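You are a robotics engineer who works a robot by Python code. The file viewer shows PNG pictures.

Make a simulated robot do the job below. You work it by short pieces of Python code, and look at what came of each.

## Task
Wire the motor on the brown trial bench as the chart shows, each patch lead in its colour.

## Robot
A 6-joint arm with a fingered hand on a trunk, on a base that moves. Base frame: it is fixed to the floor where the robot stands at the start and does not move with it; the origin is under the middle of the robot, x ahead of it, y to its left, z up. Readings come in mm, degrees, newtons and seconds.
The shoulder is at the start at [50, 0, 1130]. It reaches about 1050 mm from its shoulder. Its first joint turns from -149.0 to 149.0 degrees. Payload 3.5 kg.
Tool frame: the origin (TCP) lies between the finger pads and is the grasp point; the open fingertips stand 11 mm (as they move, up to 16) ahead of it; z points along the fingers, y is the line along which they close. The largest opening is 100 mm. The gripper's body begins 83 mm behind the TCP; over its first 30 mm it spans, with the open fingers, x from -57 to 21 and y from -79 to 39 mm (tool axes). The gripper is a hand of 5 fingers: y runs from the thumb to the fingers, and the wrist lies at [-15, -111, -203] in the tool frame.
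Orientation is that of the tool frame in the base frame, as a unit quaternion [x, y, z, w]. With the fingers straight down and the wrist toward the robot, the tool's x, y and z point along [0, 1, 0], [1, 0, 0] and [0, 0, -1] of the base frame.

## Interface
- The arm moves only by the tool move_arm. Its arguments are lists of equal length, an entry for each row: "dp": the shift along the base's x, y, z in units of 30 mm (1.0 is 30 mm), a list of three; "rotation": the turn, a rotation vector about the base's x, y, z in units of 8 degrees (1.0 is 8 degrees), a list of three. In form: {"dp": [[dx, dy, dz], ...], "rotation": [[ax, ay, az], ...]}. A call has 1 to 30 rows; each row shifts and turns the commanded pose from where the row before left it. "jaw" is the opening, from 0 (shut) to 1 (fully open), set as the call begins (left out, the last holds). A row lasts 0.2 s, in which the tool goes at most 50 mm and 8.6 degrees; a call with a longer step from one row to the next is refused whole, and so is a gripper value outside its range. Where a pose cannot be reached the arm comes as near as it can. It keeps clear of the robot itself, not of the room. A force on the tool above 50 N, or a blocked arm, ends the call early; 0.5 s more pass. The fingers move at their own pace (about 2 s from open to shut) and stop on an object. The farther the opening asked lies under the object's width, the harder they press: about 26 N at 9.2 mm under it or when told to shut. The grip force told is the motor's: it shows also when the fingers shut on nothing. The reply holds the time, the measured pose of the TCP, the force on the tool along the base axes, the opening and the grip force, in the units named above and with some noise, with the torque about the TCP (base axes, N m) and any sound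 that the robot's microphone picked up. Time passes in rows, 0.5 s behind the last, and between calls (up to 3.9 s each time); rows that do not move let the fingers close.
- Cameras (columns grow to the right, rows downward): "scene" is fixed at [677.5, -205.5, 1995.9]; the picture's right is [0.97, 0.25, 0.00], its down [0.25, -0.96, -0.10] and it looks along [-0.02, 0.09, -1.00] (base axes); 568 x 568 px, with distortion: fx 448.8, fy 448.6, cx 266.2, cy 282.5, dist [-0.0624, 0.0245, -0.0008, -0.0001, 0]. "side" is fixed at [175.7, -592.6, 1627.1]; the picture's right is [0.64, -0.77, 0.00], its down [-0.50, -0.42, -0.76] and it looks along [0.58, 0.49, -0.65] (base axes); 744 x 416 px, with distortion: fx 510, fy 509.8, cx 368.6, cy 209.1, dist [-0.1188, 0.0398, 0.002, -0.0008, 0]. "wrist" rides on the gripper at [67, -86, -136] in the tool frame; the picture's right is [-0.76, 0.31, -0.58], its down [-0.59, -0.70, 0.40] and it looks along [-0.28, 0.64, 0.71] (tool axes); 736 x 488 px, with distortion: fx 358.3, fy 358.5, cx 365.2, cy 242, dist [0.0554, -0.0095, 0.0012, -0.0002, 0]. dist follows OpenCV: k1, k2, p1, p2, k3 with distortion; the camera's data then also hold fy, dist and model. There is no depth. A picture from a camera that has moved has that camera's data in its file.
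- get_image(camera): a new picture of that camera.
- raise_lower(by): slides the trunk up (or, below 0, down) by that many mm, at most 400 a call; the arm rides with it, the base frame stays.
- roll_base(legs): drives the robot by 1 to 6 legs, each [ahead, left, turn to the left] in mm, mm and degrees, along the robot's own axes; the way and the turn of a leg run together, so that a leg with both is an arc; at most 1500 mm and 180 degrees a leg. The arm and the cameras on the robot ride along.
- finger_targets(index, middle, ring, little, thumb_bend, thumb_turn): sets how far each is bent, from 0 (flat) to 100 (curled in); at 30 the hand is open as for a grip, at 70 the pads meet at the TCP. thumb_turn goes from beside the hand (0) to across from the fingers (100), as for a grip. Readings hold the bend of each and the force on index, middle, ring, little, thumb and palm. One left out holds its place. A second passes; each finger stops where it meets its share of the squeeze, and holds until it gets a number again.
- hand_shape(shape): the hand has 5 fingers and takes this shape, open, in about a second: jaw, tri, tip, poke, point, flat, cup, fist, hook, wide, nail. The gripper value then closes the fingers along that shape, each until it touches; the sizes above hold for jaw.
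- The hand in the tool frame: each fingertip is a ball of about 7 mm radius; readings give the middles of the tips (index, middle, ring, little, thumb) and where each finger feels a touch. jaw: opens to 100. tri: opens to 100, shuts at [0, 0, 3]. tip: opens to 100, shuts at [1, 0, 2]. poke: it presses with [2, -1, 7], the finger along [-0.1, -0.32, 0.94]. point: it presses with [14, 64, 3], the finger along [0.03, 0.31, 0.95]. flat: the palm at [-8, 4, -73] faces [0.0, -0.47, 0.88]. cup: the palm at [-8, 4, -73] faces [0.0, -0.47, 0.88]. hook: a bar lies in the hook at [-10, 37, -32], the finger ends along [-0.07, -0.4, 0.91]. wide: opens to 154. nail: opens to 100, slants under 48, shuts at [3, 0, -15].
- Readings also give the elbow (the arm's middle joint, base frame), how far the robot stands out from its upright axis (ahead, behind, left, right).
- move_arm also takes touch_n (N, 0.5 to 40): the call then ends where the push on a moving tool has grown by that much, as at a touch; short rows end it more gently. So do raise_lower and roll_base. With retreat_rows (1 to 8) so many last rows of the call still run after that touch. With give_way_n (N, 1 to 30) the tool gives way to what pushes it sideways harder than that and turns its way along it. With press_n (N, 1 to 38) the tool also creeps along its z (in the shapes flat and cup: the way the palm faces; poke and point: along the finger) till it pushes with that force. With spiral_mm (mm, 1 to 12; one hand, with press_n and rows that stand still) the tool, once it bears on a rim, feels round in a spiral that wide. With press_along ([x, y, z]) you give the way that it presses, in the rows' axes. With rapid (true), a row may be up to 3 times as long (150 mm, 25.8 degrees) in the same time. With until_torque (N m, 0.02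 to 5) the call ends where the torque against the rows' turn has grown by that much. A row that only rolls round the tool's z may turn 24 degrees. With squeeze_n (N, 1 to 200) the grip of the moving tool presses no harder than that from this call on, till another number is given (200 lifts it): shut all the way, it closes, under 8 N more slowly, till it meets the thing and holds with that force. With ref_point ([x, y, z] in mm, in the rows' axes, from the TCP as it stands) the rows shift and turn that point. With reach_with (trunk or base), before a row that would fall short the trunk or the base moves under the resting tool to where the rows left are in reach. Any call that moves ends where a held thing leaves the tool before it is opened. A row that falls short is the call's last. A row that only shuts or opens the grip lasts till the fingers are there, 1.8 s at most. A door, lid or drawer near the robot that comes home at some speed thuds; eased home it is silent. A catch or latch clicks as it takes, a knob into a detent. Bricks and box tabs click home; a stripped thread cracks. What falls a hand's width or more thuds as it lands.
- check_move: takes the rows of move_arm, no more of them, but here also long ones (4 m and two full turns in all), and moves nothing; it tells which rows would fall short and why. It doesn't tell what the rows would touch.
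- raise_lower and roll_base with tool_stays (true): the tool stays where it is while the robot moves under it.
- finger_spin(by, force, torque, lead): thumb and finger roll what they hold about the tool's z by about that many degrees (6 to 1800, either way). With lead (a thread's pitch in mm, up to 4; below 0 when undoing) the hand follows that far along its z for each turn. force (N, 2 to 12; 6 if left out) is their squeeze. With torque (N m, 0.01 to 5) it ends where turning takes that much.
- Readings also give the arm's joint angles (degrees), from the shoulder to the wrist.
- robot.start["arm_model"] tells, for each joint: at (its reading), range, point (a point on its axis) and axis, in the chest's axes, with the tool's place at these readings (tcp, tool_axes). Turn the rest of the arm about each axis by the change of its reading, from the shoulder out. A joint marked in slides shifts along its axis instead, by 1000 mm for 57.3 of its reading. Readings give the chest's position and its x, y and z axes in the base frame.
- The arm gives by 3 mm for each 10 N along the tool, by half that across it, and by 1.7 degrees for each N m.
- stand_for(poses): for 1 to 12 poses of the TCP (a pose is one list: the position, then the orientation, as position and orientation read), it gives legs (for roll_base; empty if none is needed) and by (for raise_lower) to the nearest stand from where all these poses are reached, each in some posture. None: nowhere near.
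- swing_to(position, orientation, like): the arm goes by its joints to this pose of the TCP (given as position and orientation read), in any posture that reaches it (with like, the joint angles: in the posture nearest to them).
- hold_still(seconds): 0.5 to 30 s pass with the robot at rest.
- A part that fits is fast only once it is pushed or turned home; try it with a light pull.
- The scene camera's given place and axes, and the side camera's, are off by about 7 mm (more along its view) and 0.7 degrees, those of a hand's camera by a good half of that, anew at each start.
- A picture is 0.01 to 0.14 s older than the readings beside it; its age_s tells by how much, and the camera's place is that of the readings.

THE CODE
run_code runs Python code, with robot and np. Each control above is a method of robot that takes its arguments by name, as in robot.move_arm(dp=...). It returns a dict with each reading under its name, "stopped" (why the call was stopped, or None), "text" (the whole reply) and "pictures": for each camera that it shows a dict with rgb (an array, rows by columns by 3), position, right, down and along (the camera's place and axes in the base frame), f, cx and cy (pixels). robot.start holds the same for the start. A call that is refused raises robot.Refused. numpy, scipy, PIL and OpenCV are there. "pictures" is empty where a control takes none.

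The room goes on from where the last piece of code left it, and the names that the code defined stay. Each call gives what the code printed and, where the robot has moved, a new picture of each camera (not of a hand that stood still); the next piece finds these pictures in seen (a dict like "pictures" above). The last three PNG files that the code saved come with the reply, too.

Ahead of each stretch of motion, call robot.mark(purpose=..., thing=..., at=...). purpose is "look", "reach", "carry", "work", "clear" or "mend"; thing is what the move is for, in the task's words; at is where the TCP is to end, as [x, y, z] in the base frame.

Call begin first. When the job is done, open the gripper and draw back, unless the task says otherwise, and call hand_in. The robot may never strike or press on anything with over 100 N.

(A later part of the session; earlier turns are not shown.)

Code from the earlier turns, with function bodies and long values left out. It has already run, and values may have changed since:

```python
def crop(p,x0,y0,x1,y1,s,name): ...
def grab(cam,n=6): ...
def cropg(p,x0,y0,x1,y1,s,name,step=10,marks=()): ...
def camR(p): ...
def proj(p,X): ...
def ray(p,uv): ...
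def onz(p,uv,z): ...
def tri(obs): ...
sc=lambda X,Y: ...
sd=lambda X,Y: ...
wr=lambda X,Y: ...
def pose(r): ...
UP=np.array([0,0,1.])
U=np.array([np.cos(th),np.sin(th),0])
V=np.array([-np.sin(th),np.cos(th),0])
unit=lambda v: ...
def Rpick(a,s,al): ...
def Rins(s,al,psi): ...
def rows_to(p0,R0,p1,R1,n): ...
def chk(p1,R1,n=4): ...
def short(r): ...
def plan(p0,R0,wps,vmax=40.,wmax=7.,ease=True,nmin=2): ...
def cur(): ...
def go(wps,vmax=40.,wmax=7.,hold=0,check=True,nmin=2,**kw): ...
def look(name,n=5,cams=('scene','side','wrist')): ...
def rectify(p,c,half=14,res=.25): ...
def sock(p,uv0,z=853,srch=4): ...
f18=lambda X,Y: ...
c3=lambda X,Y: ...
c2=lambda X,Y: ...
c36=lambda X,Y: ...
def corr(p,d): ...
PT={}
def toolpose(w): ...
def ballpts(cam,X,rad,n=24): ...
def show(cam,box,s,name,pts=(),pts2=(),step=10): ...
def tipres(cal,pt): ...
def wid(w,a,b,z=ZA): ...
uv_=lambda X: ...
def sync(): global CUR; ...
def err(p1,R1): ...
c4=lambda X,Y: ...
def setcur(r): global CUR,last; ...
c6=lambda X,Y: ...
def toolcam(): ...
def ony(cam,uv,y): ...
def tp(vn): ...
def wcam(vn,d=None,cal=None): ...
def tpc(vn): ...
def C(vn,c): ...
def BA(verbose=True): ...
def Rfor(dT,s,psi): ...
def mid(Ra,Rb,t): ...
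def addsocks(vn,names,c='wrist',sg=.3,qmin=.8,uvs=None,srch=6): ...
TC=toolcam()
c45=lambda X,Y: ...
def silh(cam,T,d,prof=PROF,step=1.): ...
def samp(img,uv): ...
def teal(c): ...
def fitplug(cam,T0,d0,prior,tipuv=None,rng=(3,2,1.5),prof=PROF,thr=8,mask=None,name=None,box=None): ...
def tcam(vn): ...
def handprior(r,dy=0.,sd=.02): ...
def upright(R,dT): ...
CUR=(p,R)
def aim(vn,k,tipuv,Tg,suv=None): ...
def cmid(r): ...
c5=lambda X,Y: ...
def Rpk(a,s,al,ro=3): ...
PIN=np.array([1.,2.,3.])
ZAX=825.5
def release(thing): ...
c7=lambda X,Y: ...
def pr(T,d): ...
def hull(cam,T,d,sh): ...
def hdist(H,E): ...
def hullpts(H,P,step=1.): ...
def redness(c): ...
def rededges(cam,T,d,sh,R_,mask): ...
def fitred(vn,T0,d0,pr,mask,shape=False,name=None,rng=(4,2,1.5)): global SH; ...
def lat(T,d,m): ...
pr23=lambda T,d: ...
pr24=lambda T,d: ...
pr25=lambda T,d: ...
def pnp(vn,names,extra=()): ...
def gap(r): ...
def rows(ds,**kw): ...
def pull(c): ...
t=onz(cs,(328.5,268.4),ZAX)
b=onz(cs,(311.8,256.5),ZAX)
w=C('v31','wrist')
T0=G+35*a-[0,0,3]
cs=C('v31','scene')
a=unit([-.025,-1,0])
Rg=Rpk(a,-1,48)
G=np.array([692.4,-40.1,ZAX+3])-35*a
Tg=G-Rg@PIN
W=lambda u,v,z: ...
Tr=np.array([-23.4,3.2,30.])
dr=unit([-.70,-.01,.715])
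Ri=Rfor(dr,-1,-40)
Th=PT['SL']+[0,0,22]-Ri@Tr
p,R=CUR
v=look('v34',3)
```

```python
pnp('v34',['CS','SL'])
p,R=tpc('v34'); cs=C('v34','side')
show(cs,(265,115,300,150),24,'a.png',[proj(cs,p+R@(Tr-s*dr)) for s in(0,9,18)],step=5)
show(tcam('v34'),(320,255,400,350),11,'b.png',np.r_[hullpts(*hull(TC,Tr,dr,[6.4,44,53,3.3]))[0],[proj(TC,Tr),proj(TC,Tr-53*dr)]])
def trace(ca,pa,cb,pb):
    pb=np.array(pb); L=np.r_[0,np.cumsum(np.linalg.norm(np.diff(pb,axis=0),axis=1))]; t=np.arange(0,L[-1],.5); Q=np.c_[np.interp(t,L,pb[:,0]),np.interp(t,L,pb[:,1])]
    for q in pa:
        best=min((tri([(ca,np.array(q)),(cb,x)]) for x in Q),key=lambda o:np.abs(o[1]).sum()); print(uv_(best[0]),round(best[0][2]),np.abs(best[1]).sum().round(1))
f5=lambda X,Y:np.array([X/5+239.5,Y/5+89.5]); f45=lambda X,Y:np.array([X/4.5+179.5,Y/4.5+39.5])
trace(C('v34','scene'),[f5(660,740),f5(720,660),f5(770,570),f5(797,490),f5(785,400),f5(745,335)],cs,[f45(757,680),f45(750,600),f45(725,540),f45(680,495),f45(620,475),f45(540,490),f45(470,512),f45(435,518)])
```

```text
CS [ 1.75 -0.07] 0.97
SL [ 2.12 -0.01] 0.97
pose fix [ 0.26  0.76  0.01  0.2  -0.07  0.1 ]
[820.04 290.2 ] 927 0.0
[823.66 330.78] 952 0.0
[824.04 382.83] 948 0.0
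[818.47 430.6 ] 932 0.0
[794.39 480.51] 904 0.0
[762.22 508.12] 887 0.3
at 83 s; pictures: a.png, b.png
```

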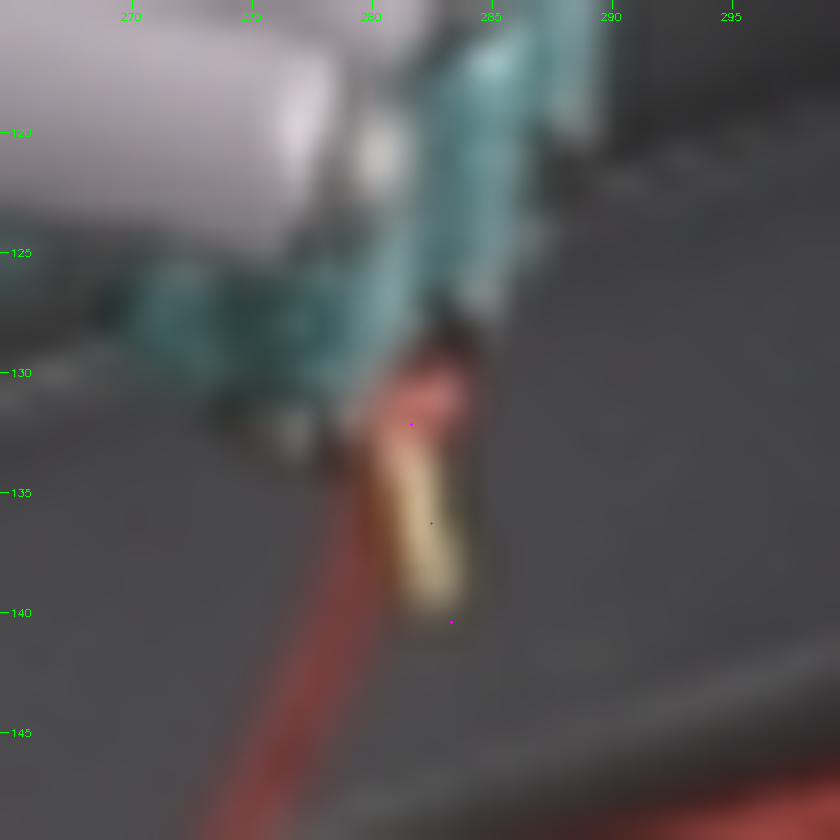

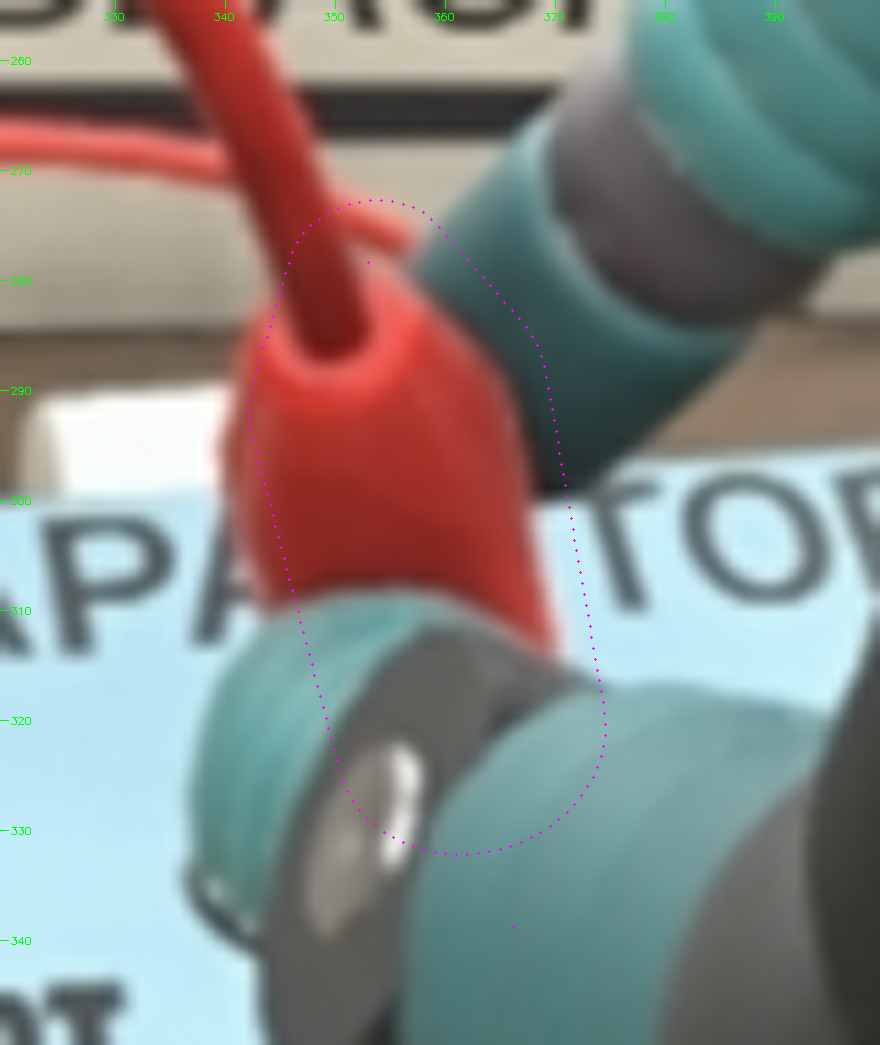

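```python
Tr=np.array([-23.8,1.6,30.]); dr=unit([-.72,.0,.695])
Ri=Rfor(dr,-1,-45); Th=PT['SL']+[0,0,20]-Ri@Tr; print(Th)
p,R=CUR
r=go([(W(735,410,985),mid(R,Ri,.7)),(Th-U*35+[0,0,12],Ri),(Th,Ri)],vmax=24,wmax=5); print(CUR[0]-Th)
v=look('v35',4); pnp('v35',['SN','SL'])
p,R=tpc('v35'); print(p+R@Tr-PT['SL'])
w=C('v35','wrist'); show(w,(320,255,400,370),9,'a.png',np.r_[hullpts(*hull(TC,Tr,dr,[6.4,44,53,3.3]))[0],[proj(TC,Tr),proj(TC,Tr-53*dr)]],[proj(w,PT['SL'])])
cs=C('v35','scene'); show(cs,(340,120,440,230),9,'c.png',[proj(cs,p+R@(Tr-s*dr)) for s in(0,18,44,53)],step=10)
cs=C('v35','side'); show(cs,(260,100,370,210),9,'b.png',[proj(cs,p+R@(Tr-s*dr)) for s in(0,18,44,53)],step=10)
```

```text
[890.91 202.68 917.47]
t 85.4 pos [892.7, 204.6, 917.3] F [0.0, -0.8, 0.3] M [0.02, -0.01, 0.0] w 9.6 grip 12.2 ff [9.5, 0.0, 0.1, 0.0, 10.0, 0.0] stop None
  tips [2.4, 12.7, 3.0] [0.5, -8.4, 2.6] J [-18.8, 83.2, 0.0, 12.2, -45.7, -42.4, 118.5] trunk [-625.0, 85.0]
   ['touch: [[3.3, 9.3, 3.3], -, -, -, [2.3, -3.2, 3.5]]', "joints allow a turn about the tool's z of: [100.0, -50.0]"]
[ 0.79  1.67 -0.21]
SN [-1.34  1.3 ] 0.91
SL [-0.72  1.61] 0.44
pose fix [ 0.04 -0.78 -0.   -0.05 -0.   -0.02]
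[ 0.8   0.84 19.78]
at 85 s; pictures: scene, wrist, side, a.png, c.png, b.png
```

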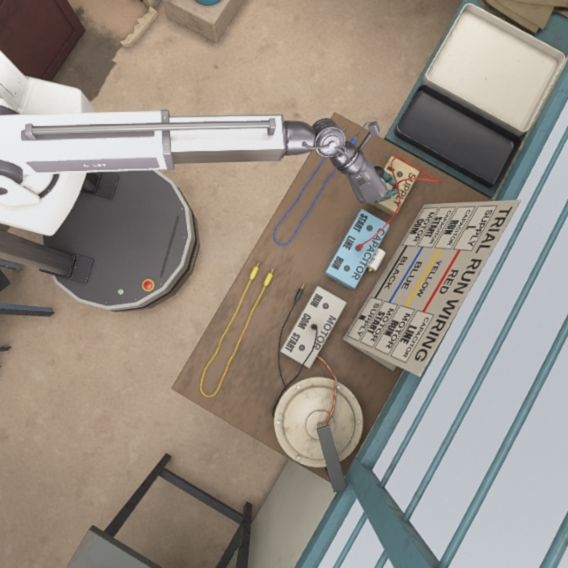

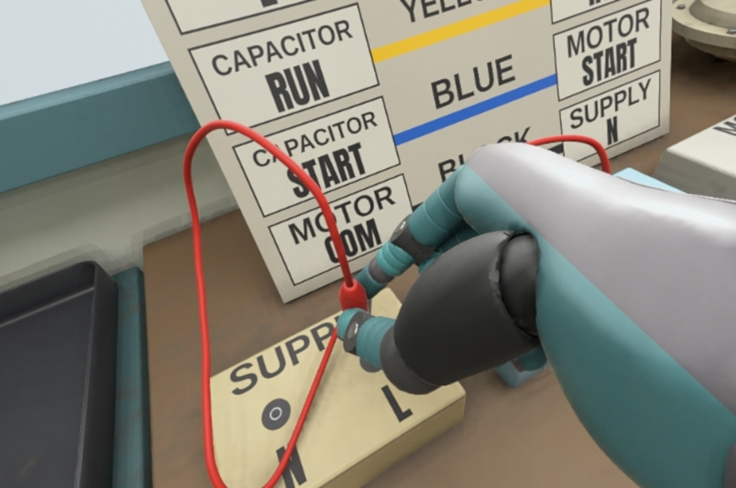

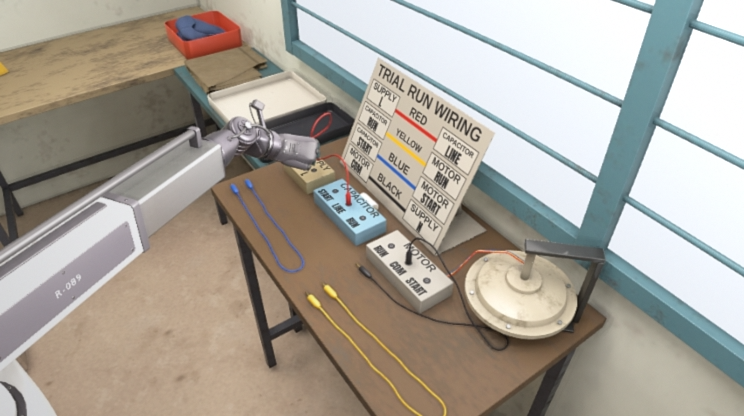

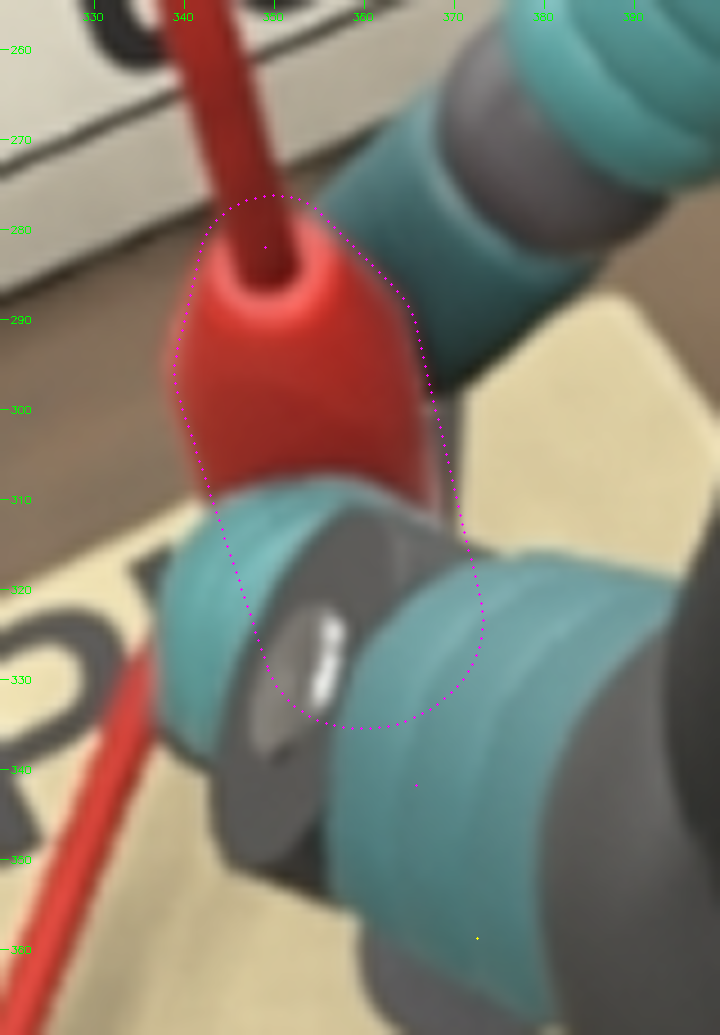

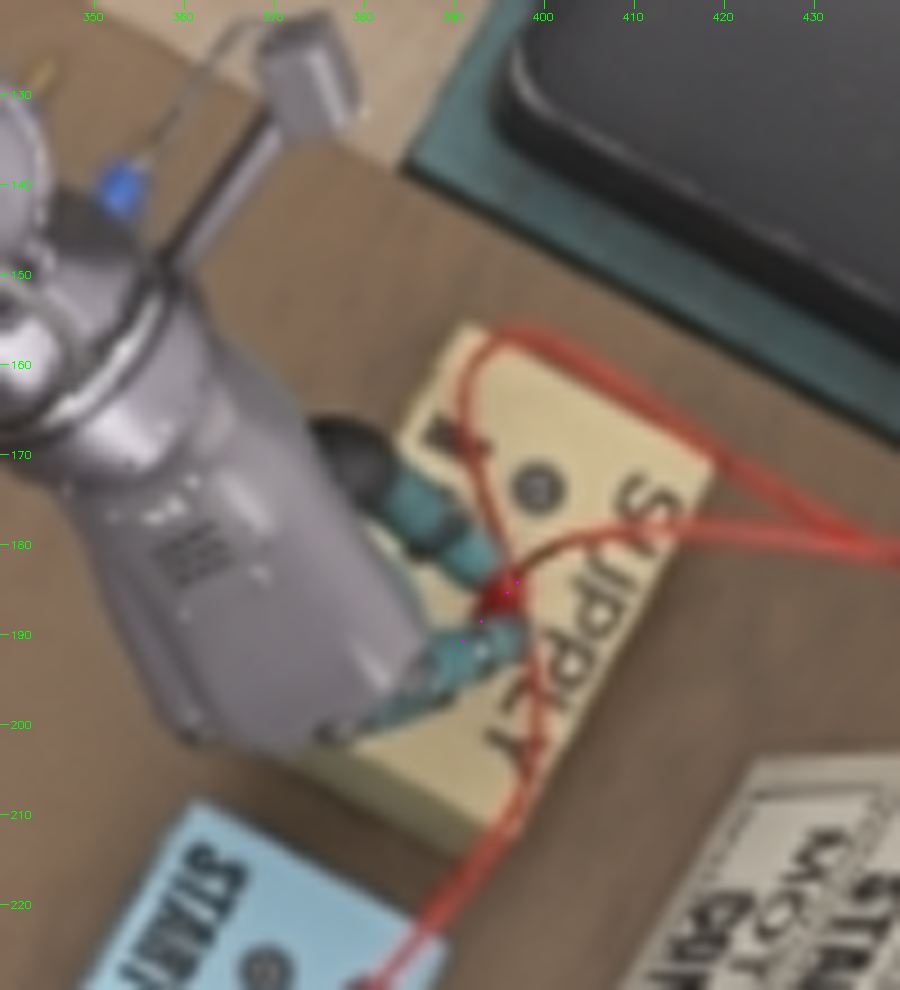

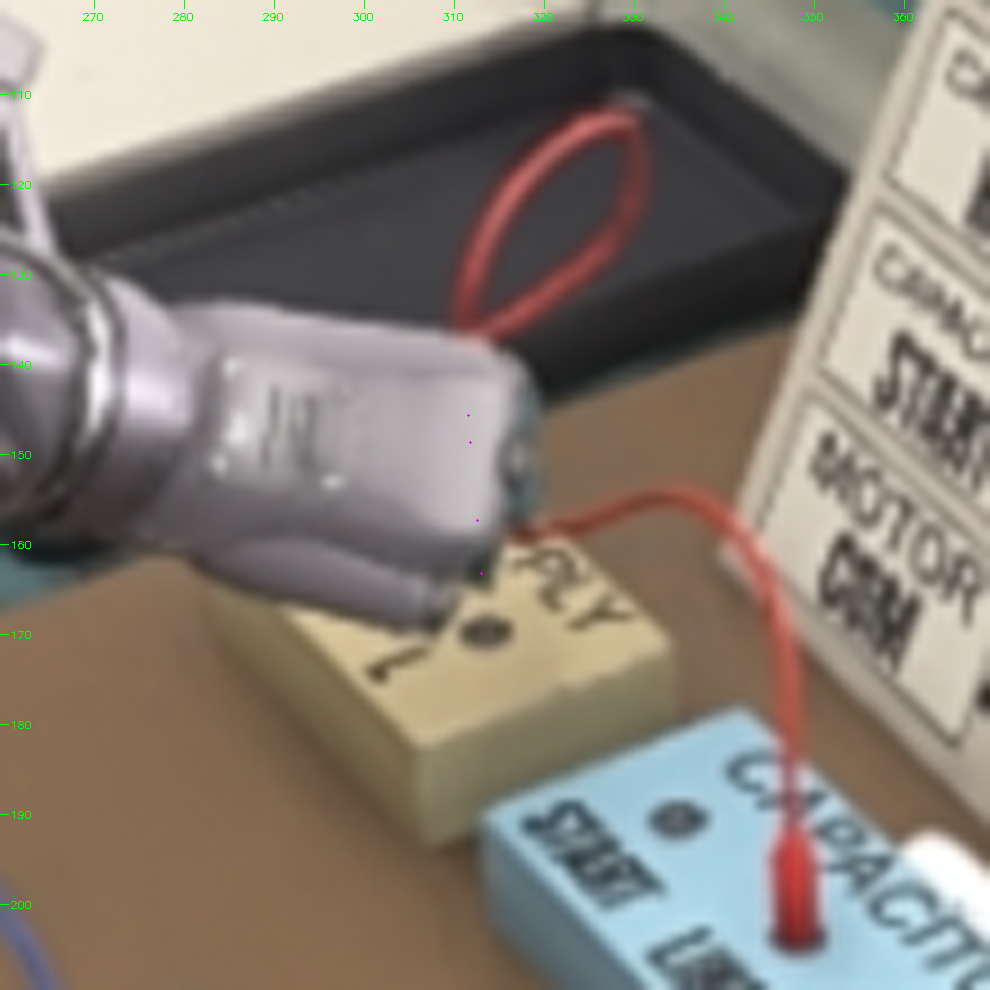

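```python
tail=Tr-53*dr; Tr=Tr+1.55*np.array([.7,0,.72])+[0,.3,0]; dr=unit(Tr-tail); print(Tr,dr,proj(TC,Tr))
p,R=tpc('v35'); CUR=(p,R)
Ri=upright(R,dr); Th=PT['SL']+[0,0,3.5]-Ri@Tr
r=go([(Th,Ri)],vmax=7,wmax=2); print(CUR[0]-Th)
v=look('v36',4); pnp('v36',['SN'])
p,R=tpc('v36'); print(p+R@Tr-PT['SL'])
w=C('v36','wrist'); show(w,(320,255,400,350),11,'a.png',np.r_[hullpts(*hull(TC,Tr,dr,[6.4,44,53,3.3]))[0],[proj(TC,Tr),proj(TC,Tr-53*dr)]],[proj(w,PT['SL'])])
```

```text
[-22.71   1.9   31.12] [-0.7   0.01  0.72] [363.28 340.66]
t 86.6 pos [889.8, 202.3, 901.3] F [-0.7, 0.2, -0.3] M [0.03, 0.0, 0.03] w 9.8 grip 11.7 ff [9.4, 0.1, 0.0, 0.0, 10.0, 0.1] stop None
  tips [2.4, 12.7, 3.0] [1.4, -9.0, 3.2] J [-18.8, 82.2, 0.0, 12.4, -45.2, -42.9, 117.7] trunk [-625.0, 85.0]
   ['touch: [[3.6, 9.6, 3.8], -, -, -, [2.1, -3.6, 4.3]]', "joints allow a turn about the tool's z of: [100.0, -50.0]"]
[-0.83  0.05 -0.2 ]
SN [1.05 0.97] 0.91
pose fix [ 0.57  0.12  0.23  0.03 -0.03 -0.03]
[-0.22  0.11  3.53]
at 87 s; pictures: scene, wrist, side, a.png
```

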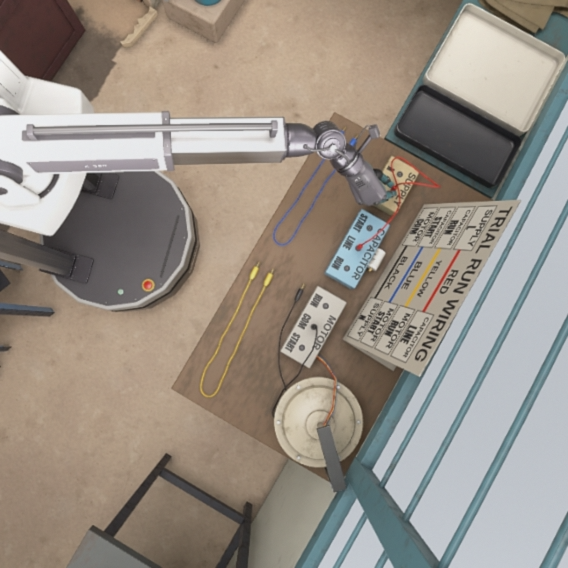

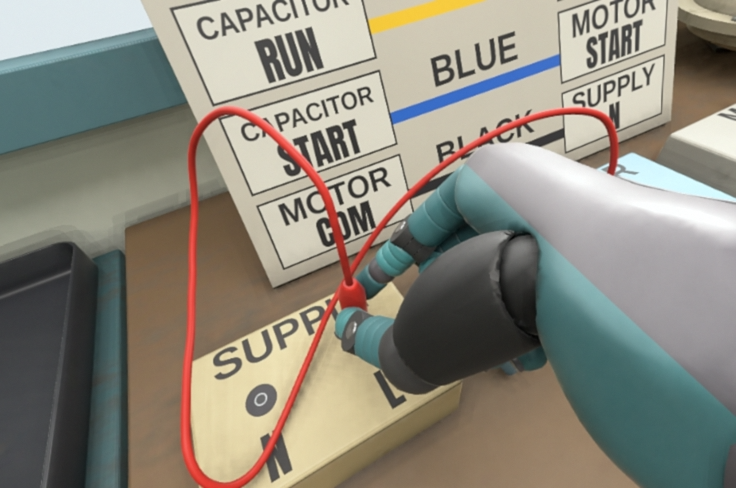

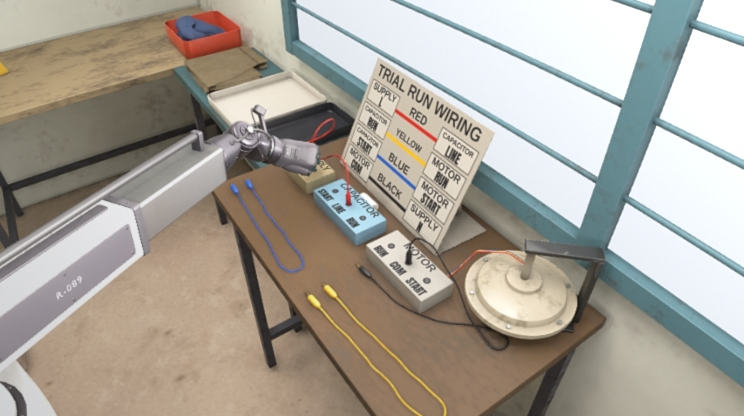

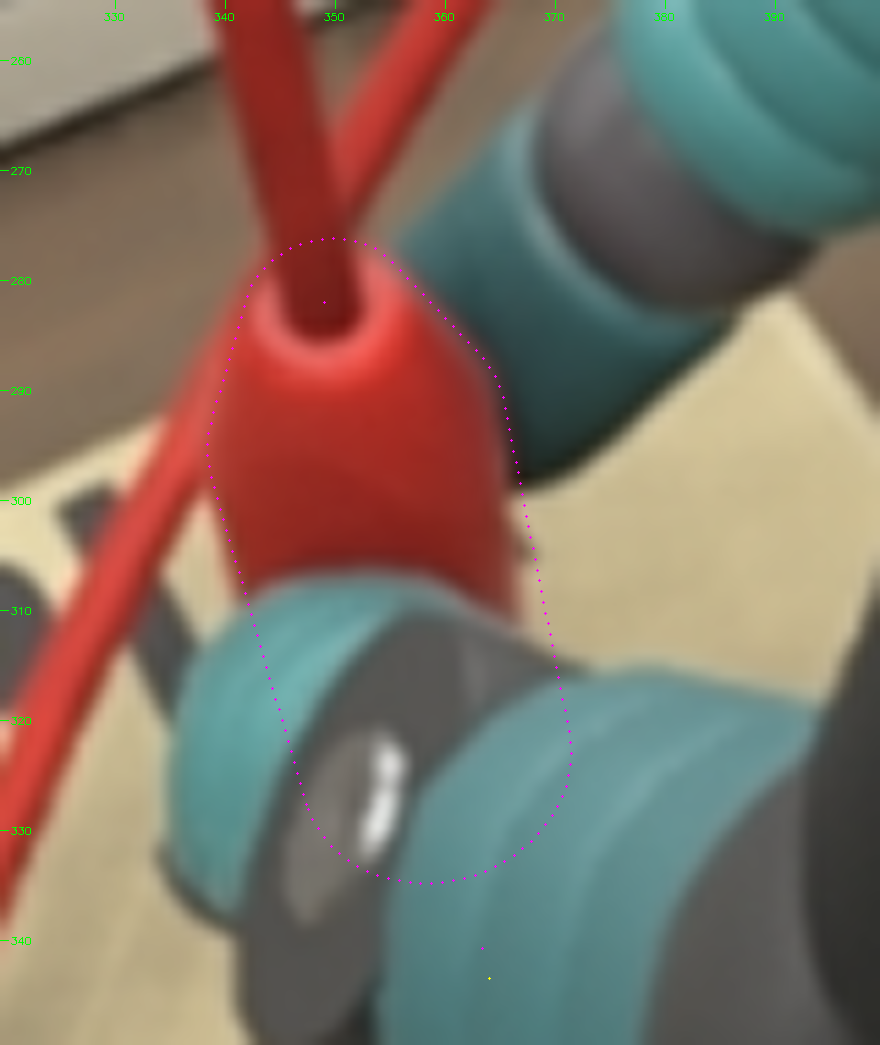

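```python
p,R=CUR; zh=unit([R[0,2],R[1,2],0]); D=-1.2*zh+np.array([.2,-.1,0])
Tr=Tr+1.4*np.array([.7,0,.72]); dr=unit(Tr-tail)
robot.mark(purpose='work',thing='red patch lead, second plug into SUPPLY L',at=list(p+[0,0,-21]))
r=go([(p+D+[0,0,-1.5],R),(p+D+[0,0,-13.5],R)],vmax=1.8,touch_n=3.)
print(CUR[0]-p,gap(r))
v=look('v37',3); pnp('v37',['SN'])
p,R=tpc('v37'); print(p+R@Tr-PT['SL'],p+R@(Tr-35*dr)-PT['SL'],p+R@cmid(r)-PT['SL'])
w=C('v37','wrist'); show(w,(320,255,400,350),11,'a.png',np.r_[hullpts(*hull(TC,Tr,dr,[6.4,44,53,3.3]))[0],[proj(TC,Tr),proj(TC,Tr-53*dr)]],[proj(w,PT['SL']),proj(w,PT['SL']+[0,0,46])])
```

```text
t 88.9 pos [889.6, 202.1, 890.3] F [-1.0, 0.5, 0.0] M [0.02, 0.03, -0.03] w 9.0 grip 16.6 ff [13.2, 0.0, 0.1, 0.0, 14.1, 0.0] stop stopped in row 9: the force on the tool changed by as much as was asked; the commanded pose now lies on the row's line, as far along as the tool got
  tips [3.7, 12.3, 2.6] [1.4, -9.0, 3.7] J [-18.8, 81.4, 0.0, 12.4, -45.8, -42.3, 118.6] trunk [-625.0, 85.0]
   ['touch: [[4.3, 8.8, 4.0], -, -, -, [2.9, -3.6, 3.7]]', "joints allow a turn about the tool's z of: [100.0, -50.0]", "stopped in row 9: the force on the tool changed by as much as was asked; the commanded pose now lies on the row's line, as far along as the tool got"]
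[ -0.42  -0.47 -10.29] 21.3
SN [-0.6 -0.5] 0.91
pose fix [-0.3  -0.08 -0.13 -0.01  0.01  0.02]
[-0.31  0.12 -7.17] [-1.1  -0.26 27.82] [-1.26 -1.4  30.76]
at 89 s; pictures: scene, wrist, side, a.png
```

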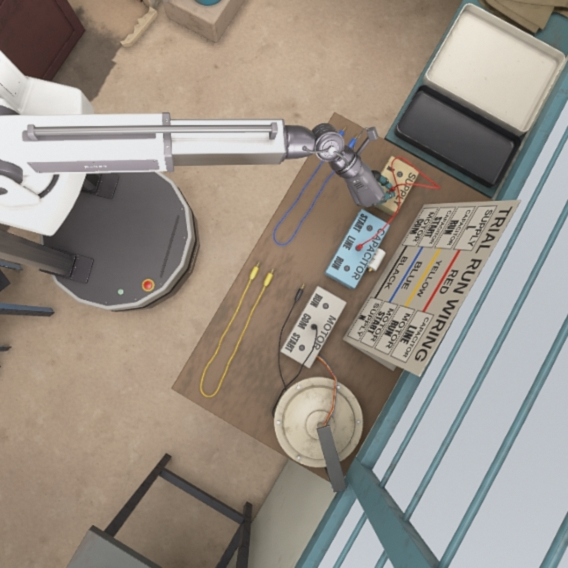

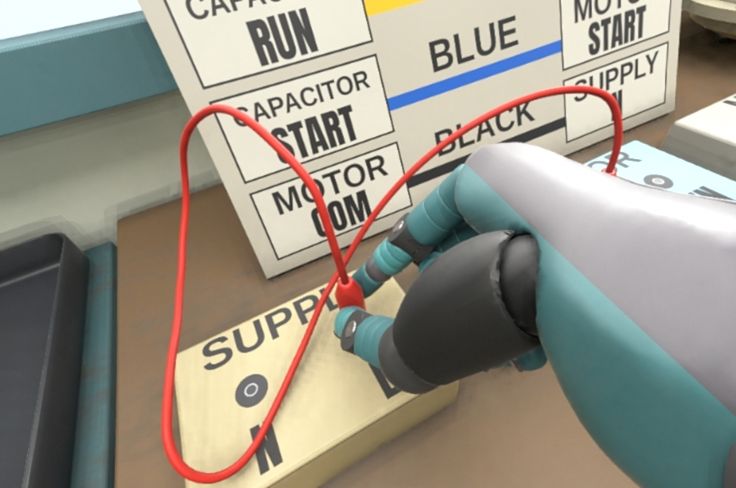

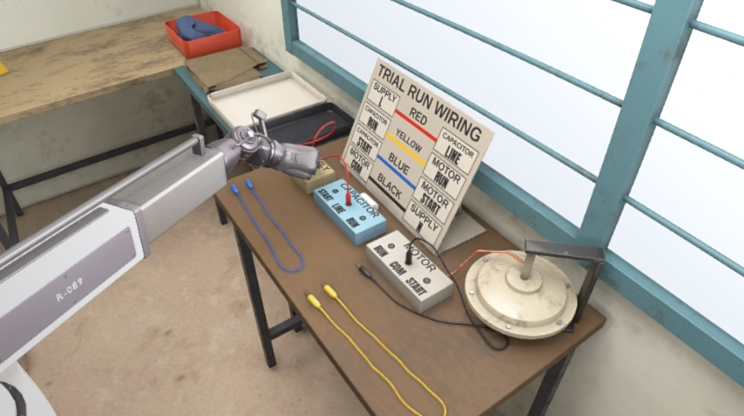

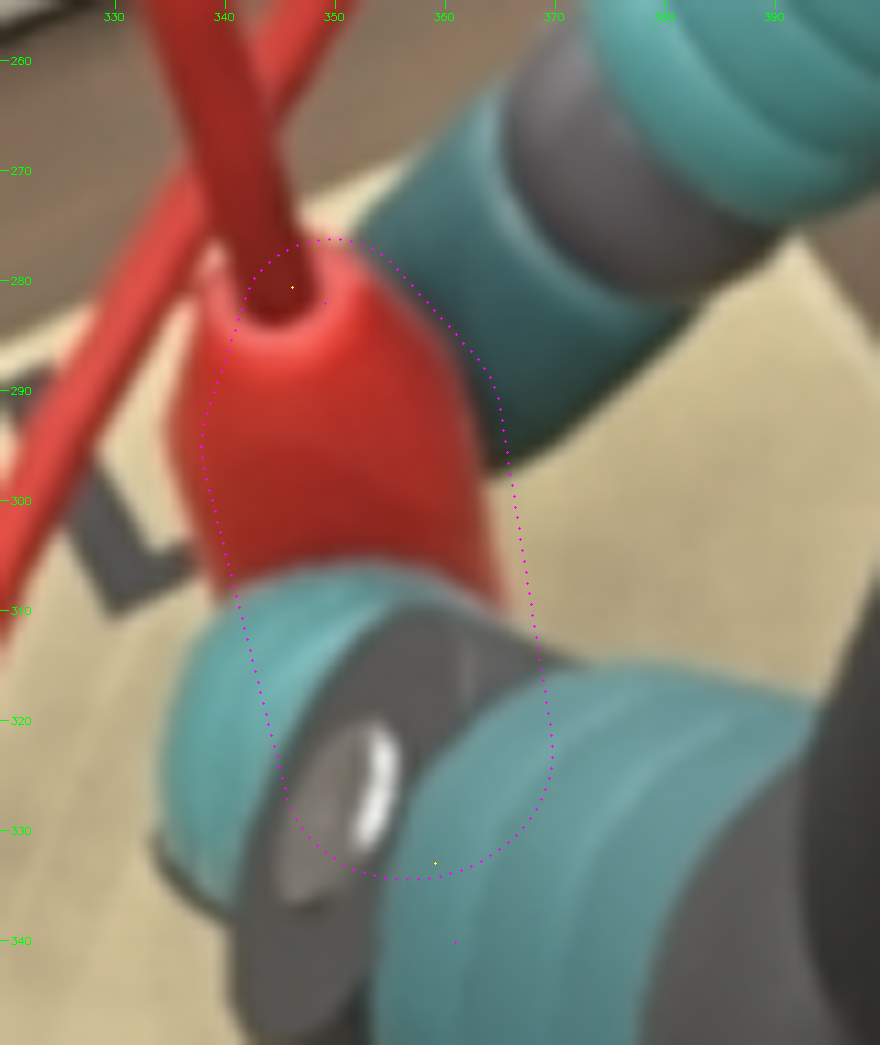

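```python
def press(l0=(0,0,0),n1=6,n2=4):
    p0=CUR[0].copy(); l0=np.array(l0,float)
    r=rows([l0/2+[0,0,-2]]*2+[[0,0,-2]]*(n1-2),touch_n=18.); print(CUR[0]-p0,gap(r))
    if gap(r)>19.3 and 'snap' not in r['text'] and not r['stopped']:
        f=np.array(r['ft_force']); l=np.r_[np.clip(f[:2]*.25,-1,1),0]
        r=rows([l/2+[0,0,-2]]*2+[[0,0,-2]]*(n2-2),touch_n=max(22-f[2],5)); print(CUR[0]-p0,gap(r))
    return r
r=press()
v=look('v38',3); pnp('v38',['SN'])
p,R=tpc('v38'); print(p+R@Tr-PT['SL'])
w=C('v38','wrist'); show(w,(320,255,400,350),11,'a.png',[],[proj(w,PT['SL']),proj(w,PT['SL']+[0,0,35.5])])
```

```text
t 90.7 pos [888.0, 201.0, 882.7] F [-0.3, -0.2, 9.8] M [-0.02, -0.03, 0.01] w 4.8 grip 25.9 ff [21.4, 0.1, 0.0, 0.1, 21.8, 0.1] stop None
  tips [0.7, 10.8, 3.3] [2.9, -8.7, 3.1] J [-18.7, 80.6, 0.0, 12.5, -46.7, -41.6, 119.6] trunk [-625.0, 85.0]
   ['touch: [[3.3, 7.5, 4.6], -, -, -, [3.9, -3.2, 3.8]]', "joints allow a turn about the tool's z of: [100.0, -50.0]"]
[-1.58 -1.37 -7.68] 19.5
t 92.1 pos [885.8, 200.1, 874.0] F [-8.9, -4.6, 6.4] M [0.01, -0.02, -0.02] w 0.0 grip 25.2 ff [0.0, 0.1, 0.1, 0.1, 0.0, 0.0] stop None
  tips [2.2, 6.0, 1.0] [0.0, -3.5, 1.0] J [-18.6, 79.9, 0.0, 12.5, -47.2, -41.2, 120.3] trunk [-625.0, 85.0]
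   ["joints allow a turn about the tool's z of: [100.0, -50.0]", 'heard: snap']
[ -3.4   -2.28 -16.94] 9.5
SN [-2.47  2.49] 0.92
pose fix [ 0.17 -1.3   0.02 -0.02 -0.   -0.05]
[ -3.14  -3.41 -23.93]
at 92 s; pictures: scene, wrist, side, a.png
```

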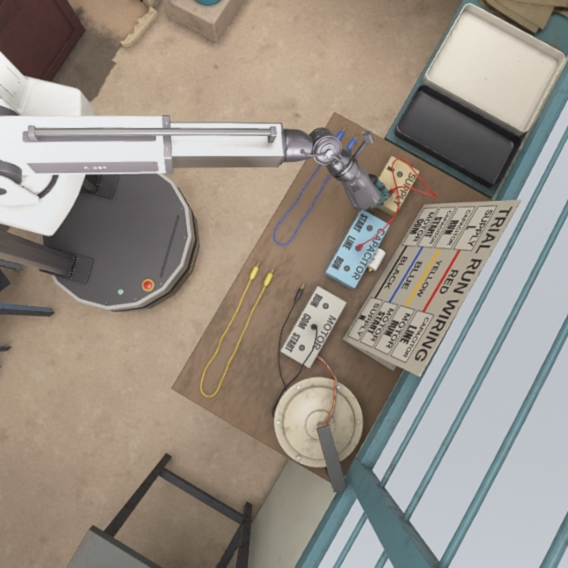

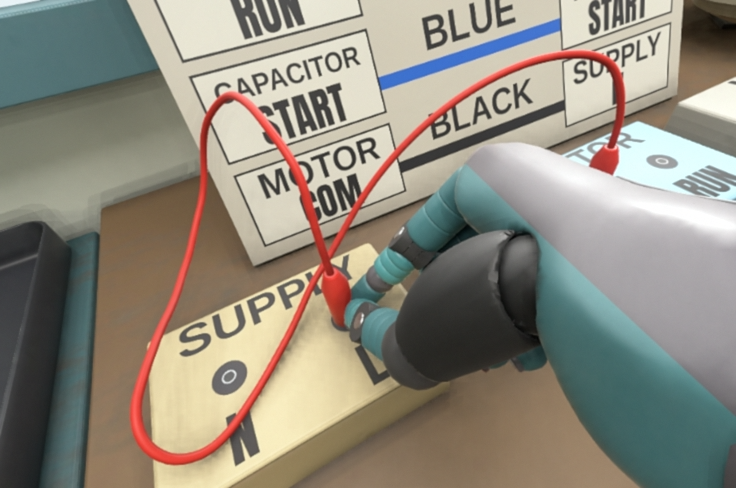

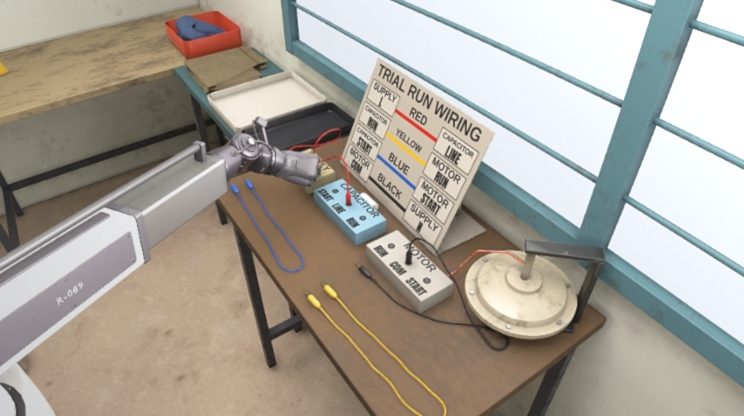

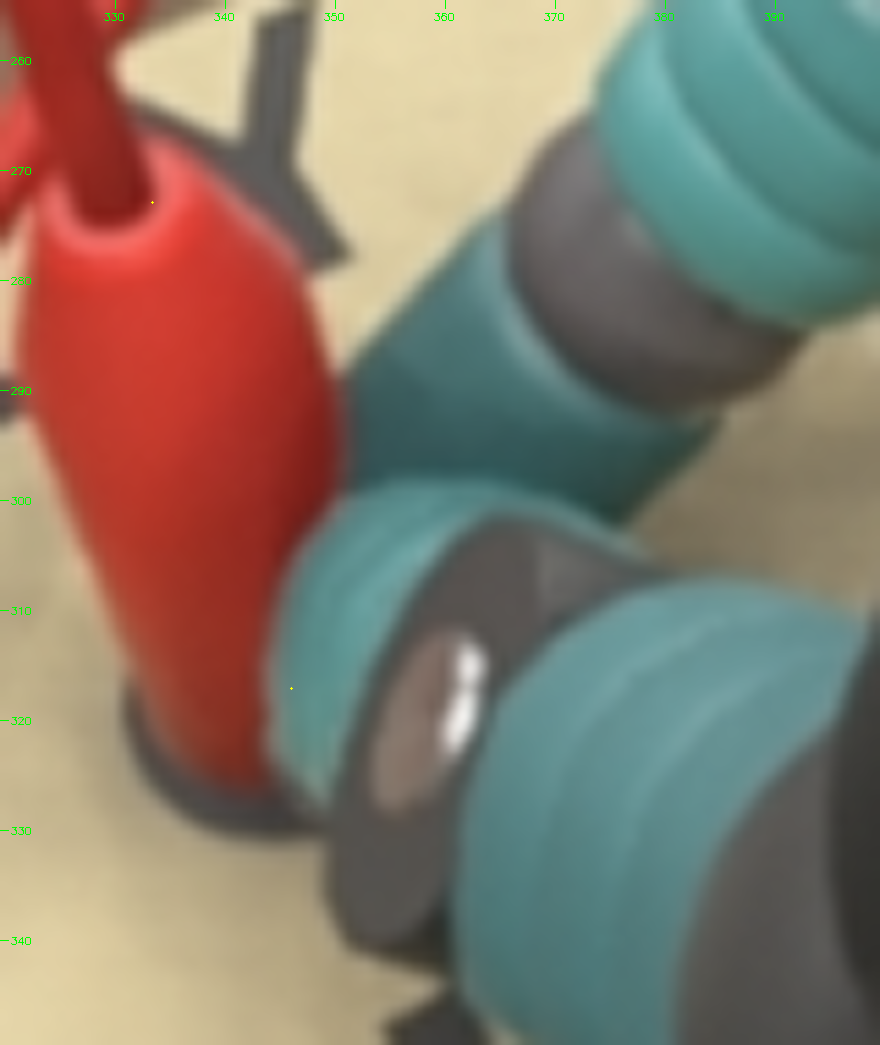

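```python
GP=np.array([0.7,3.,1.3])
p,R=CUR; zh=unit([R[0,2],R[1,2],0])
robot.mark(purpose='mend',thing='red patch lead, second plug in SUPPLY L',at=list(PT['SL']+[0,0,19]-R@GP))
r=rows([-zh*2.2+UP*1.5]*2+[[0,0,2]]*3+[[0,0,0]]*2,jaw=.26)
v=look('v39',3); pnp('v39',['SN'])
p,R=tpc('v39'); CUR=(p,R)
w=C('v39','wrist'); show(w,(290,240,400,370),8,'a.png',hullpts(*hull(w,PT['SL']-[0,0,17.8],-UP,[6.3,44,53,3.3]))[0],[proj(w,PT['SL']),proj(w,PT['SL']+[0,0,35.2])])
if gap(r)>36:
    r=go([(PT['SL']+[0,0,19]-R@GP,R)],vmax=6,touch_n=6.)
    r=rows([[0,0,0]],jaw=0.); print(gap(r))
```

```text
t 93.7 pos [886.4, 200.0, 879.7] F [-0.5, -0.2, -0.5] M [0.01, 0.0, 0.0] w 25.9 grip 0.0 ff [0.1, 0.0, 0.1, 0.0, 0.1, 0.0] stop None
  tips [0.2, 20.2, 4.0] [0.1, -21.1, 2.9] J [-18.7, 80.4, 0.0, 12.3, -46.6, -41.6, 119.6] trunk [-625.0, 85.0]
   ['mean force: [0.3, -0.13, -0.17]', "joints allow a turn about the tool's z of: [100.0, -50.0]"]
SN [-0.95 -0.78] 0.92
pose fix [-0.45 -0.13 -0.22 -0.02  0.02  0.03]
t 94.8 pos [894.8, 204.5, 879.0] F [-0.4, -0.1, 0.6] M [-0.01, 0.01, 0.03] w 25.9 grip 0.1 ff [0.1, 0.0, 0.1, 0.0, 0.0, 0.0] stop None
  tips [0.2, 20.2, 4.0] [0.1, -21.1, 2.9] J [-18.9, 80.5, 0.0, 12.8, -46.6, -41.8, 119.7] trunk [-625.0, 85.0]
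   ["joints allow a turn about the tool's z of: [100.0, -50.0]"]
t 96.5 pos [894.1, 205.0, 877.9] F [0.5, 1.9, 0.7] M [0.02, 0.0, -0.04] w 10.4 grip 12.3 ff [10.4, 0.0, 0.0, 0.0, 12.2, 0.0] stop None
  tips [0.5, 13.5, 2.5] [0.8, -8.3, 1.6] J [-18.9, 80.5, 0.0, 12.9, -46.6, -41.8, 119.7] trunk [-625.0, 85.0]
   ['mean force: [0.14, 0.43, -0.05]', 'touch: [[1.5, 10.2, 2.0], -, -, -, [0.1, -3.3, 0.6]]', "joints allow a turn about the tool's z of: [100.0, -50.0]"]
21.8
at 96 s; pictures: scene, wrist, side, a.png
```

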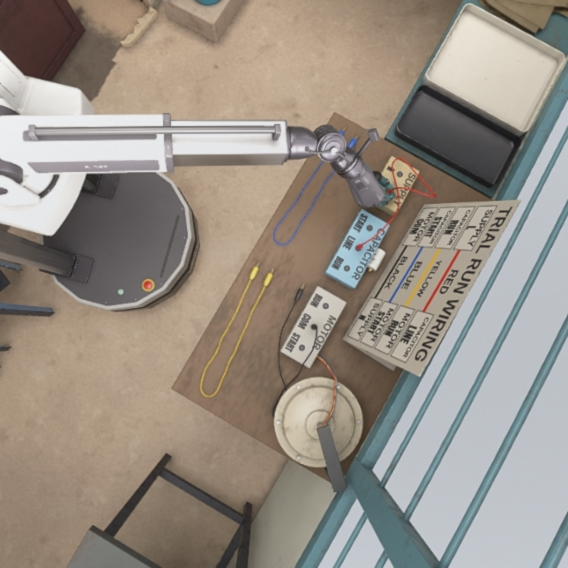

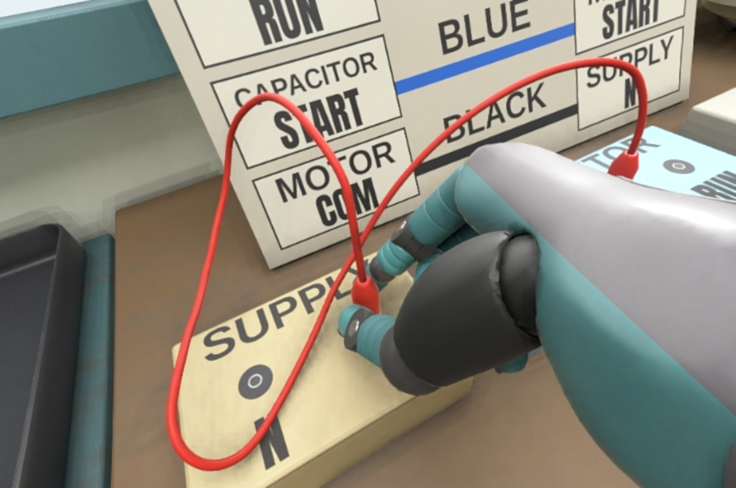

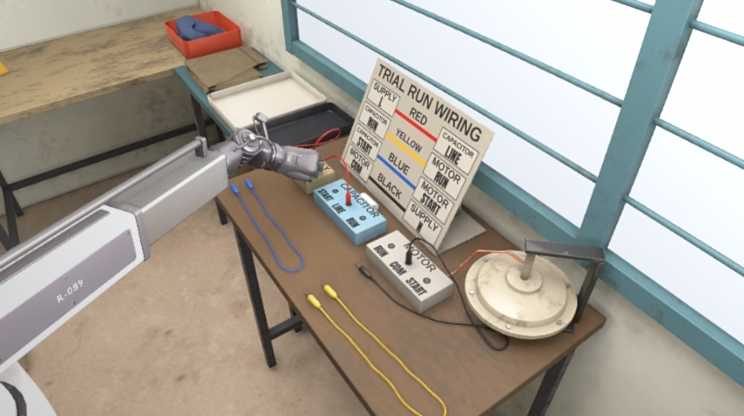

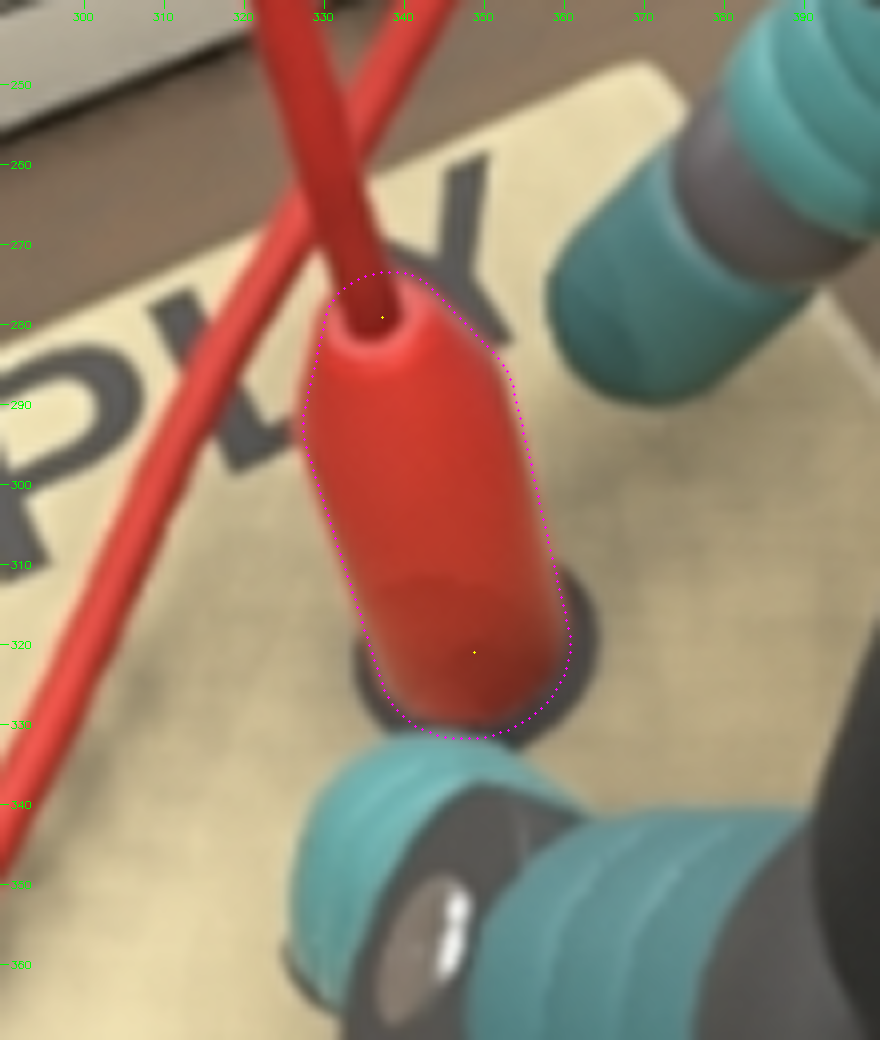

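```python
robot.mark(purpose='work',thing='red patch lead, second plug in SUPPLY L',at=list(CUR[0]+[0,0,2]))
p0=CUR[0].copy()
r=rows([[0,0,1.2]]*3+[[0,0,0]]*2); print(CUR[0]-p0)
v=look('v40',3); pnp('v40',['SN'])
w=C('v40','wrist'); show(w,(320,255,400,350),11,'a.png',hullpts(*hull(w,PT['SL']-[0,0,17.8],-UP,[6.3,44,53,3.3]))[0],[proj(w,PT['SL']),proj(w,PT['SL']+[0,0,35.2])])
cs=C('v40','scene'); cropg(cs,250,260,350,430,7,'b.png'); cropg(v['side'],330,220,530,380,6,'c.png')
```

```text
t 97.6 pos [895.5, 206.0, 880.0] F [1.7, 3.0, -5.7] M [0.03, 0.02, 0.03] w 9.4 grip 25.7 ff [21.1, 0.0, 0.1, 0.0, 21.9, 0.0] stop None
  tips [1.8, 12.8, 2.2] [-0.8, -6.8, 2.1] J [-18.9, 80.7, 0.0, 12.9, -46.3, -41.9, 119.5] trunk [-625.0, 85.0]
   ['mean force: [1.64, 1.82, -5.7]', 'touch: [[0.3, 9.5, 2.1], -, -, -, [-2.5, -2.8, 0.8]]', "joints allow a turn about the tool's z of: [100.0, -50.0]"]
[2.04 0.75 1.98]
SN [ 0.8  -3.19] 0.92
pose fix [-0.74  0.99 -0.3  -0.    0.02  0.06]
at 98 s; pictures: scene, wrist, side, a.png, b.png, c.png
```

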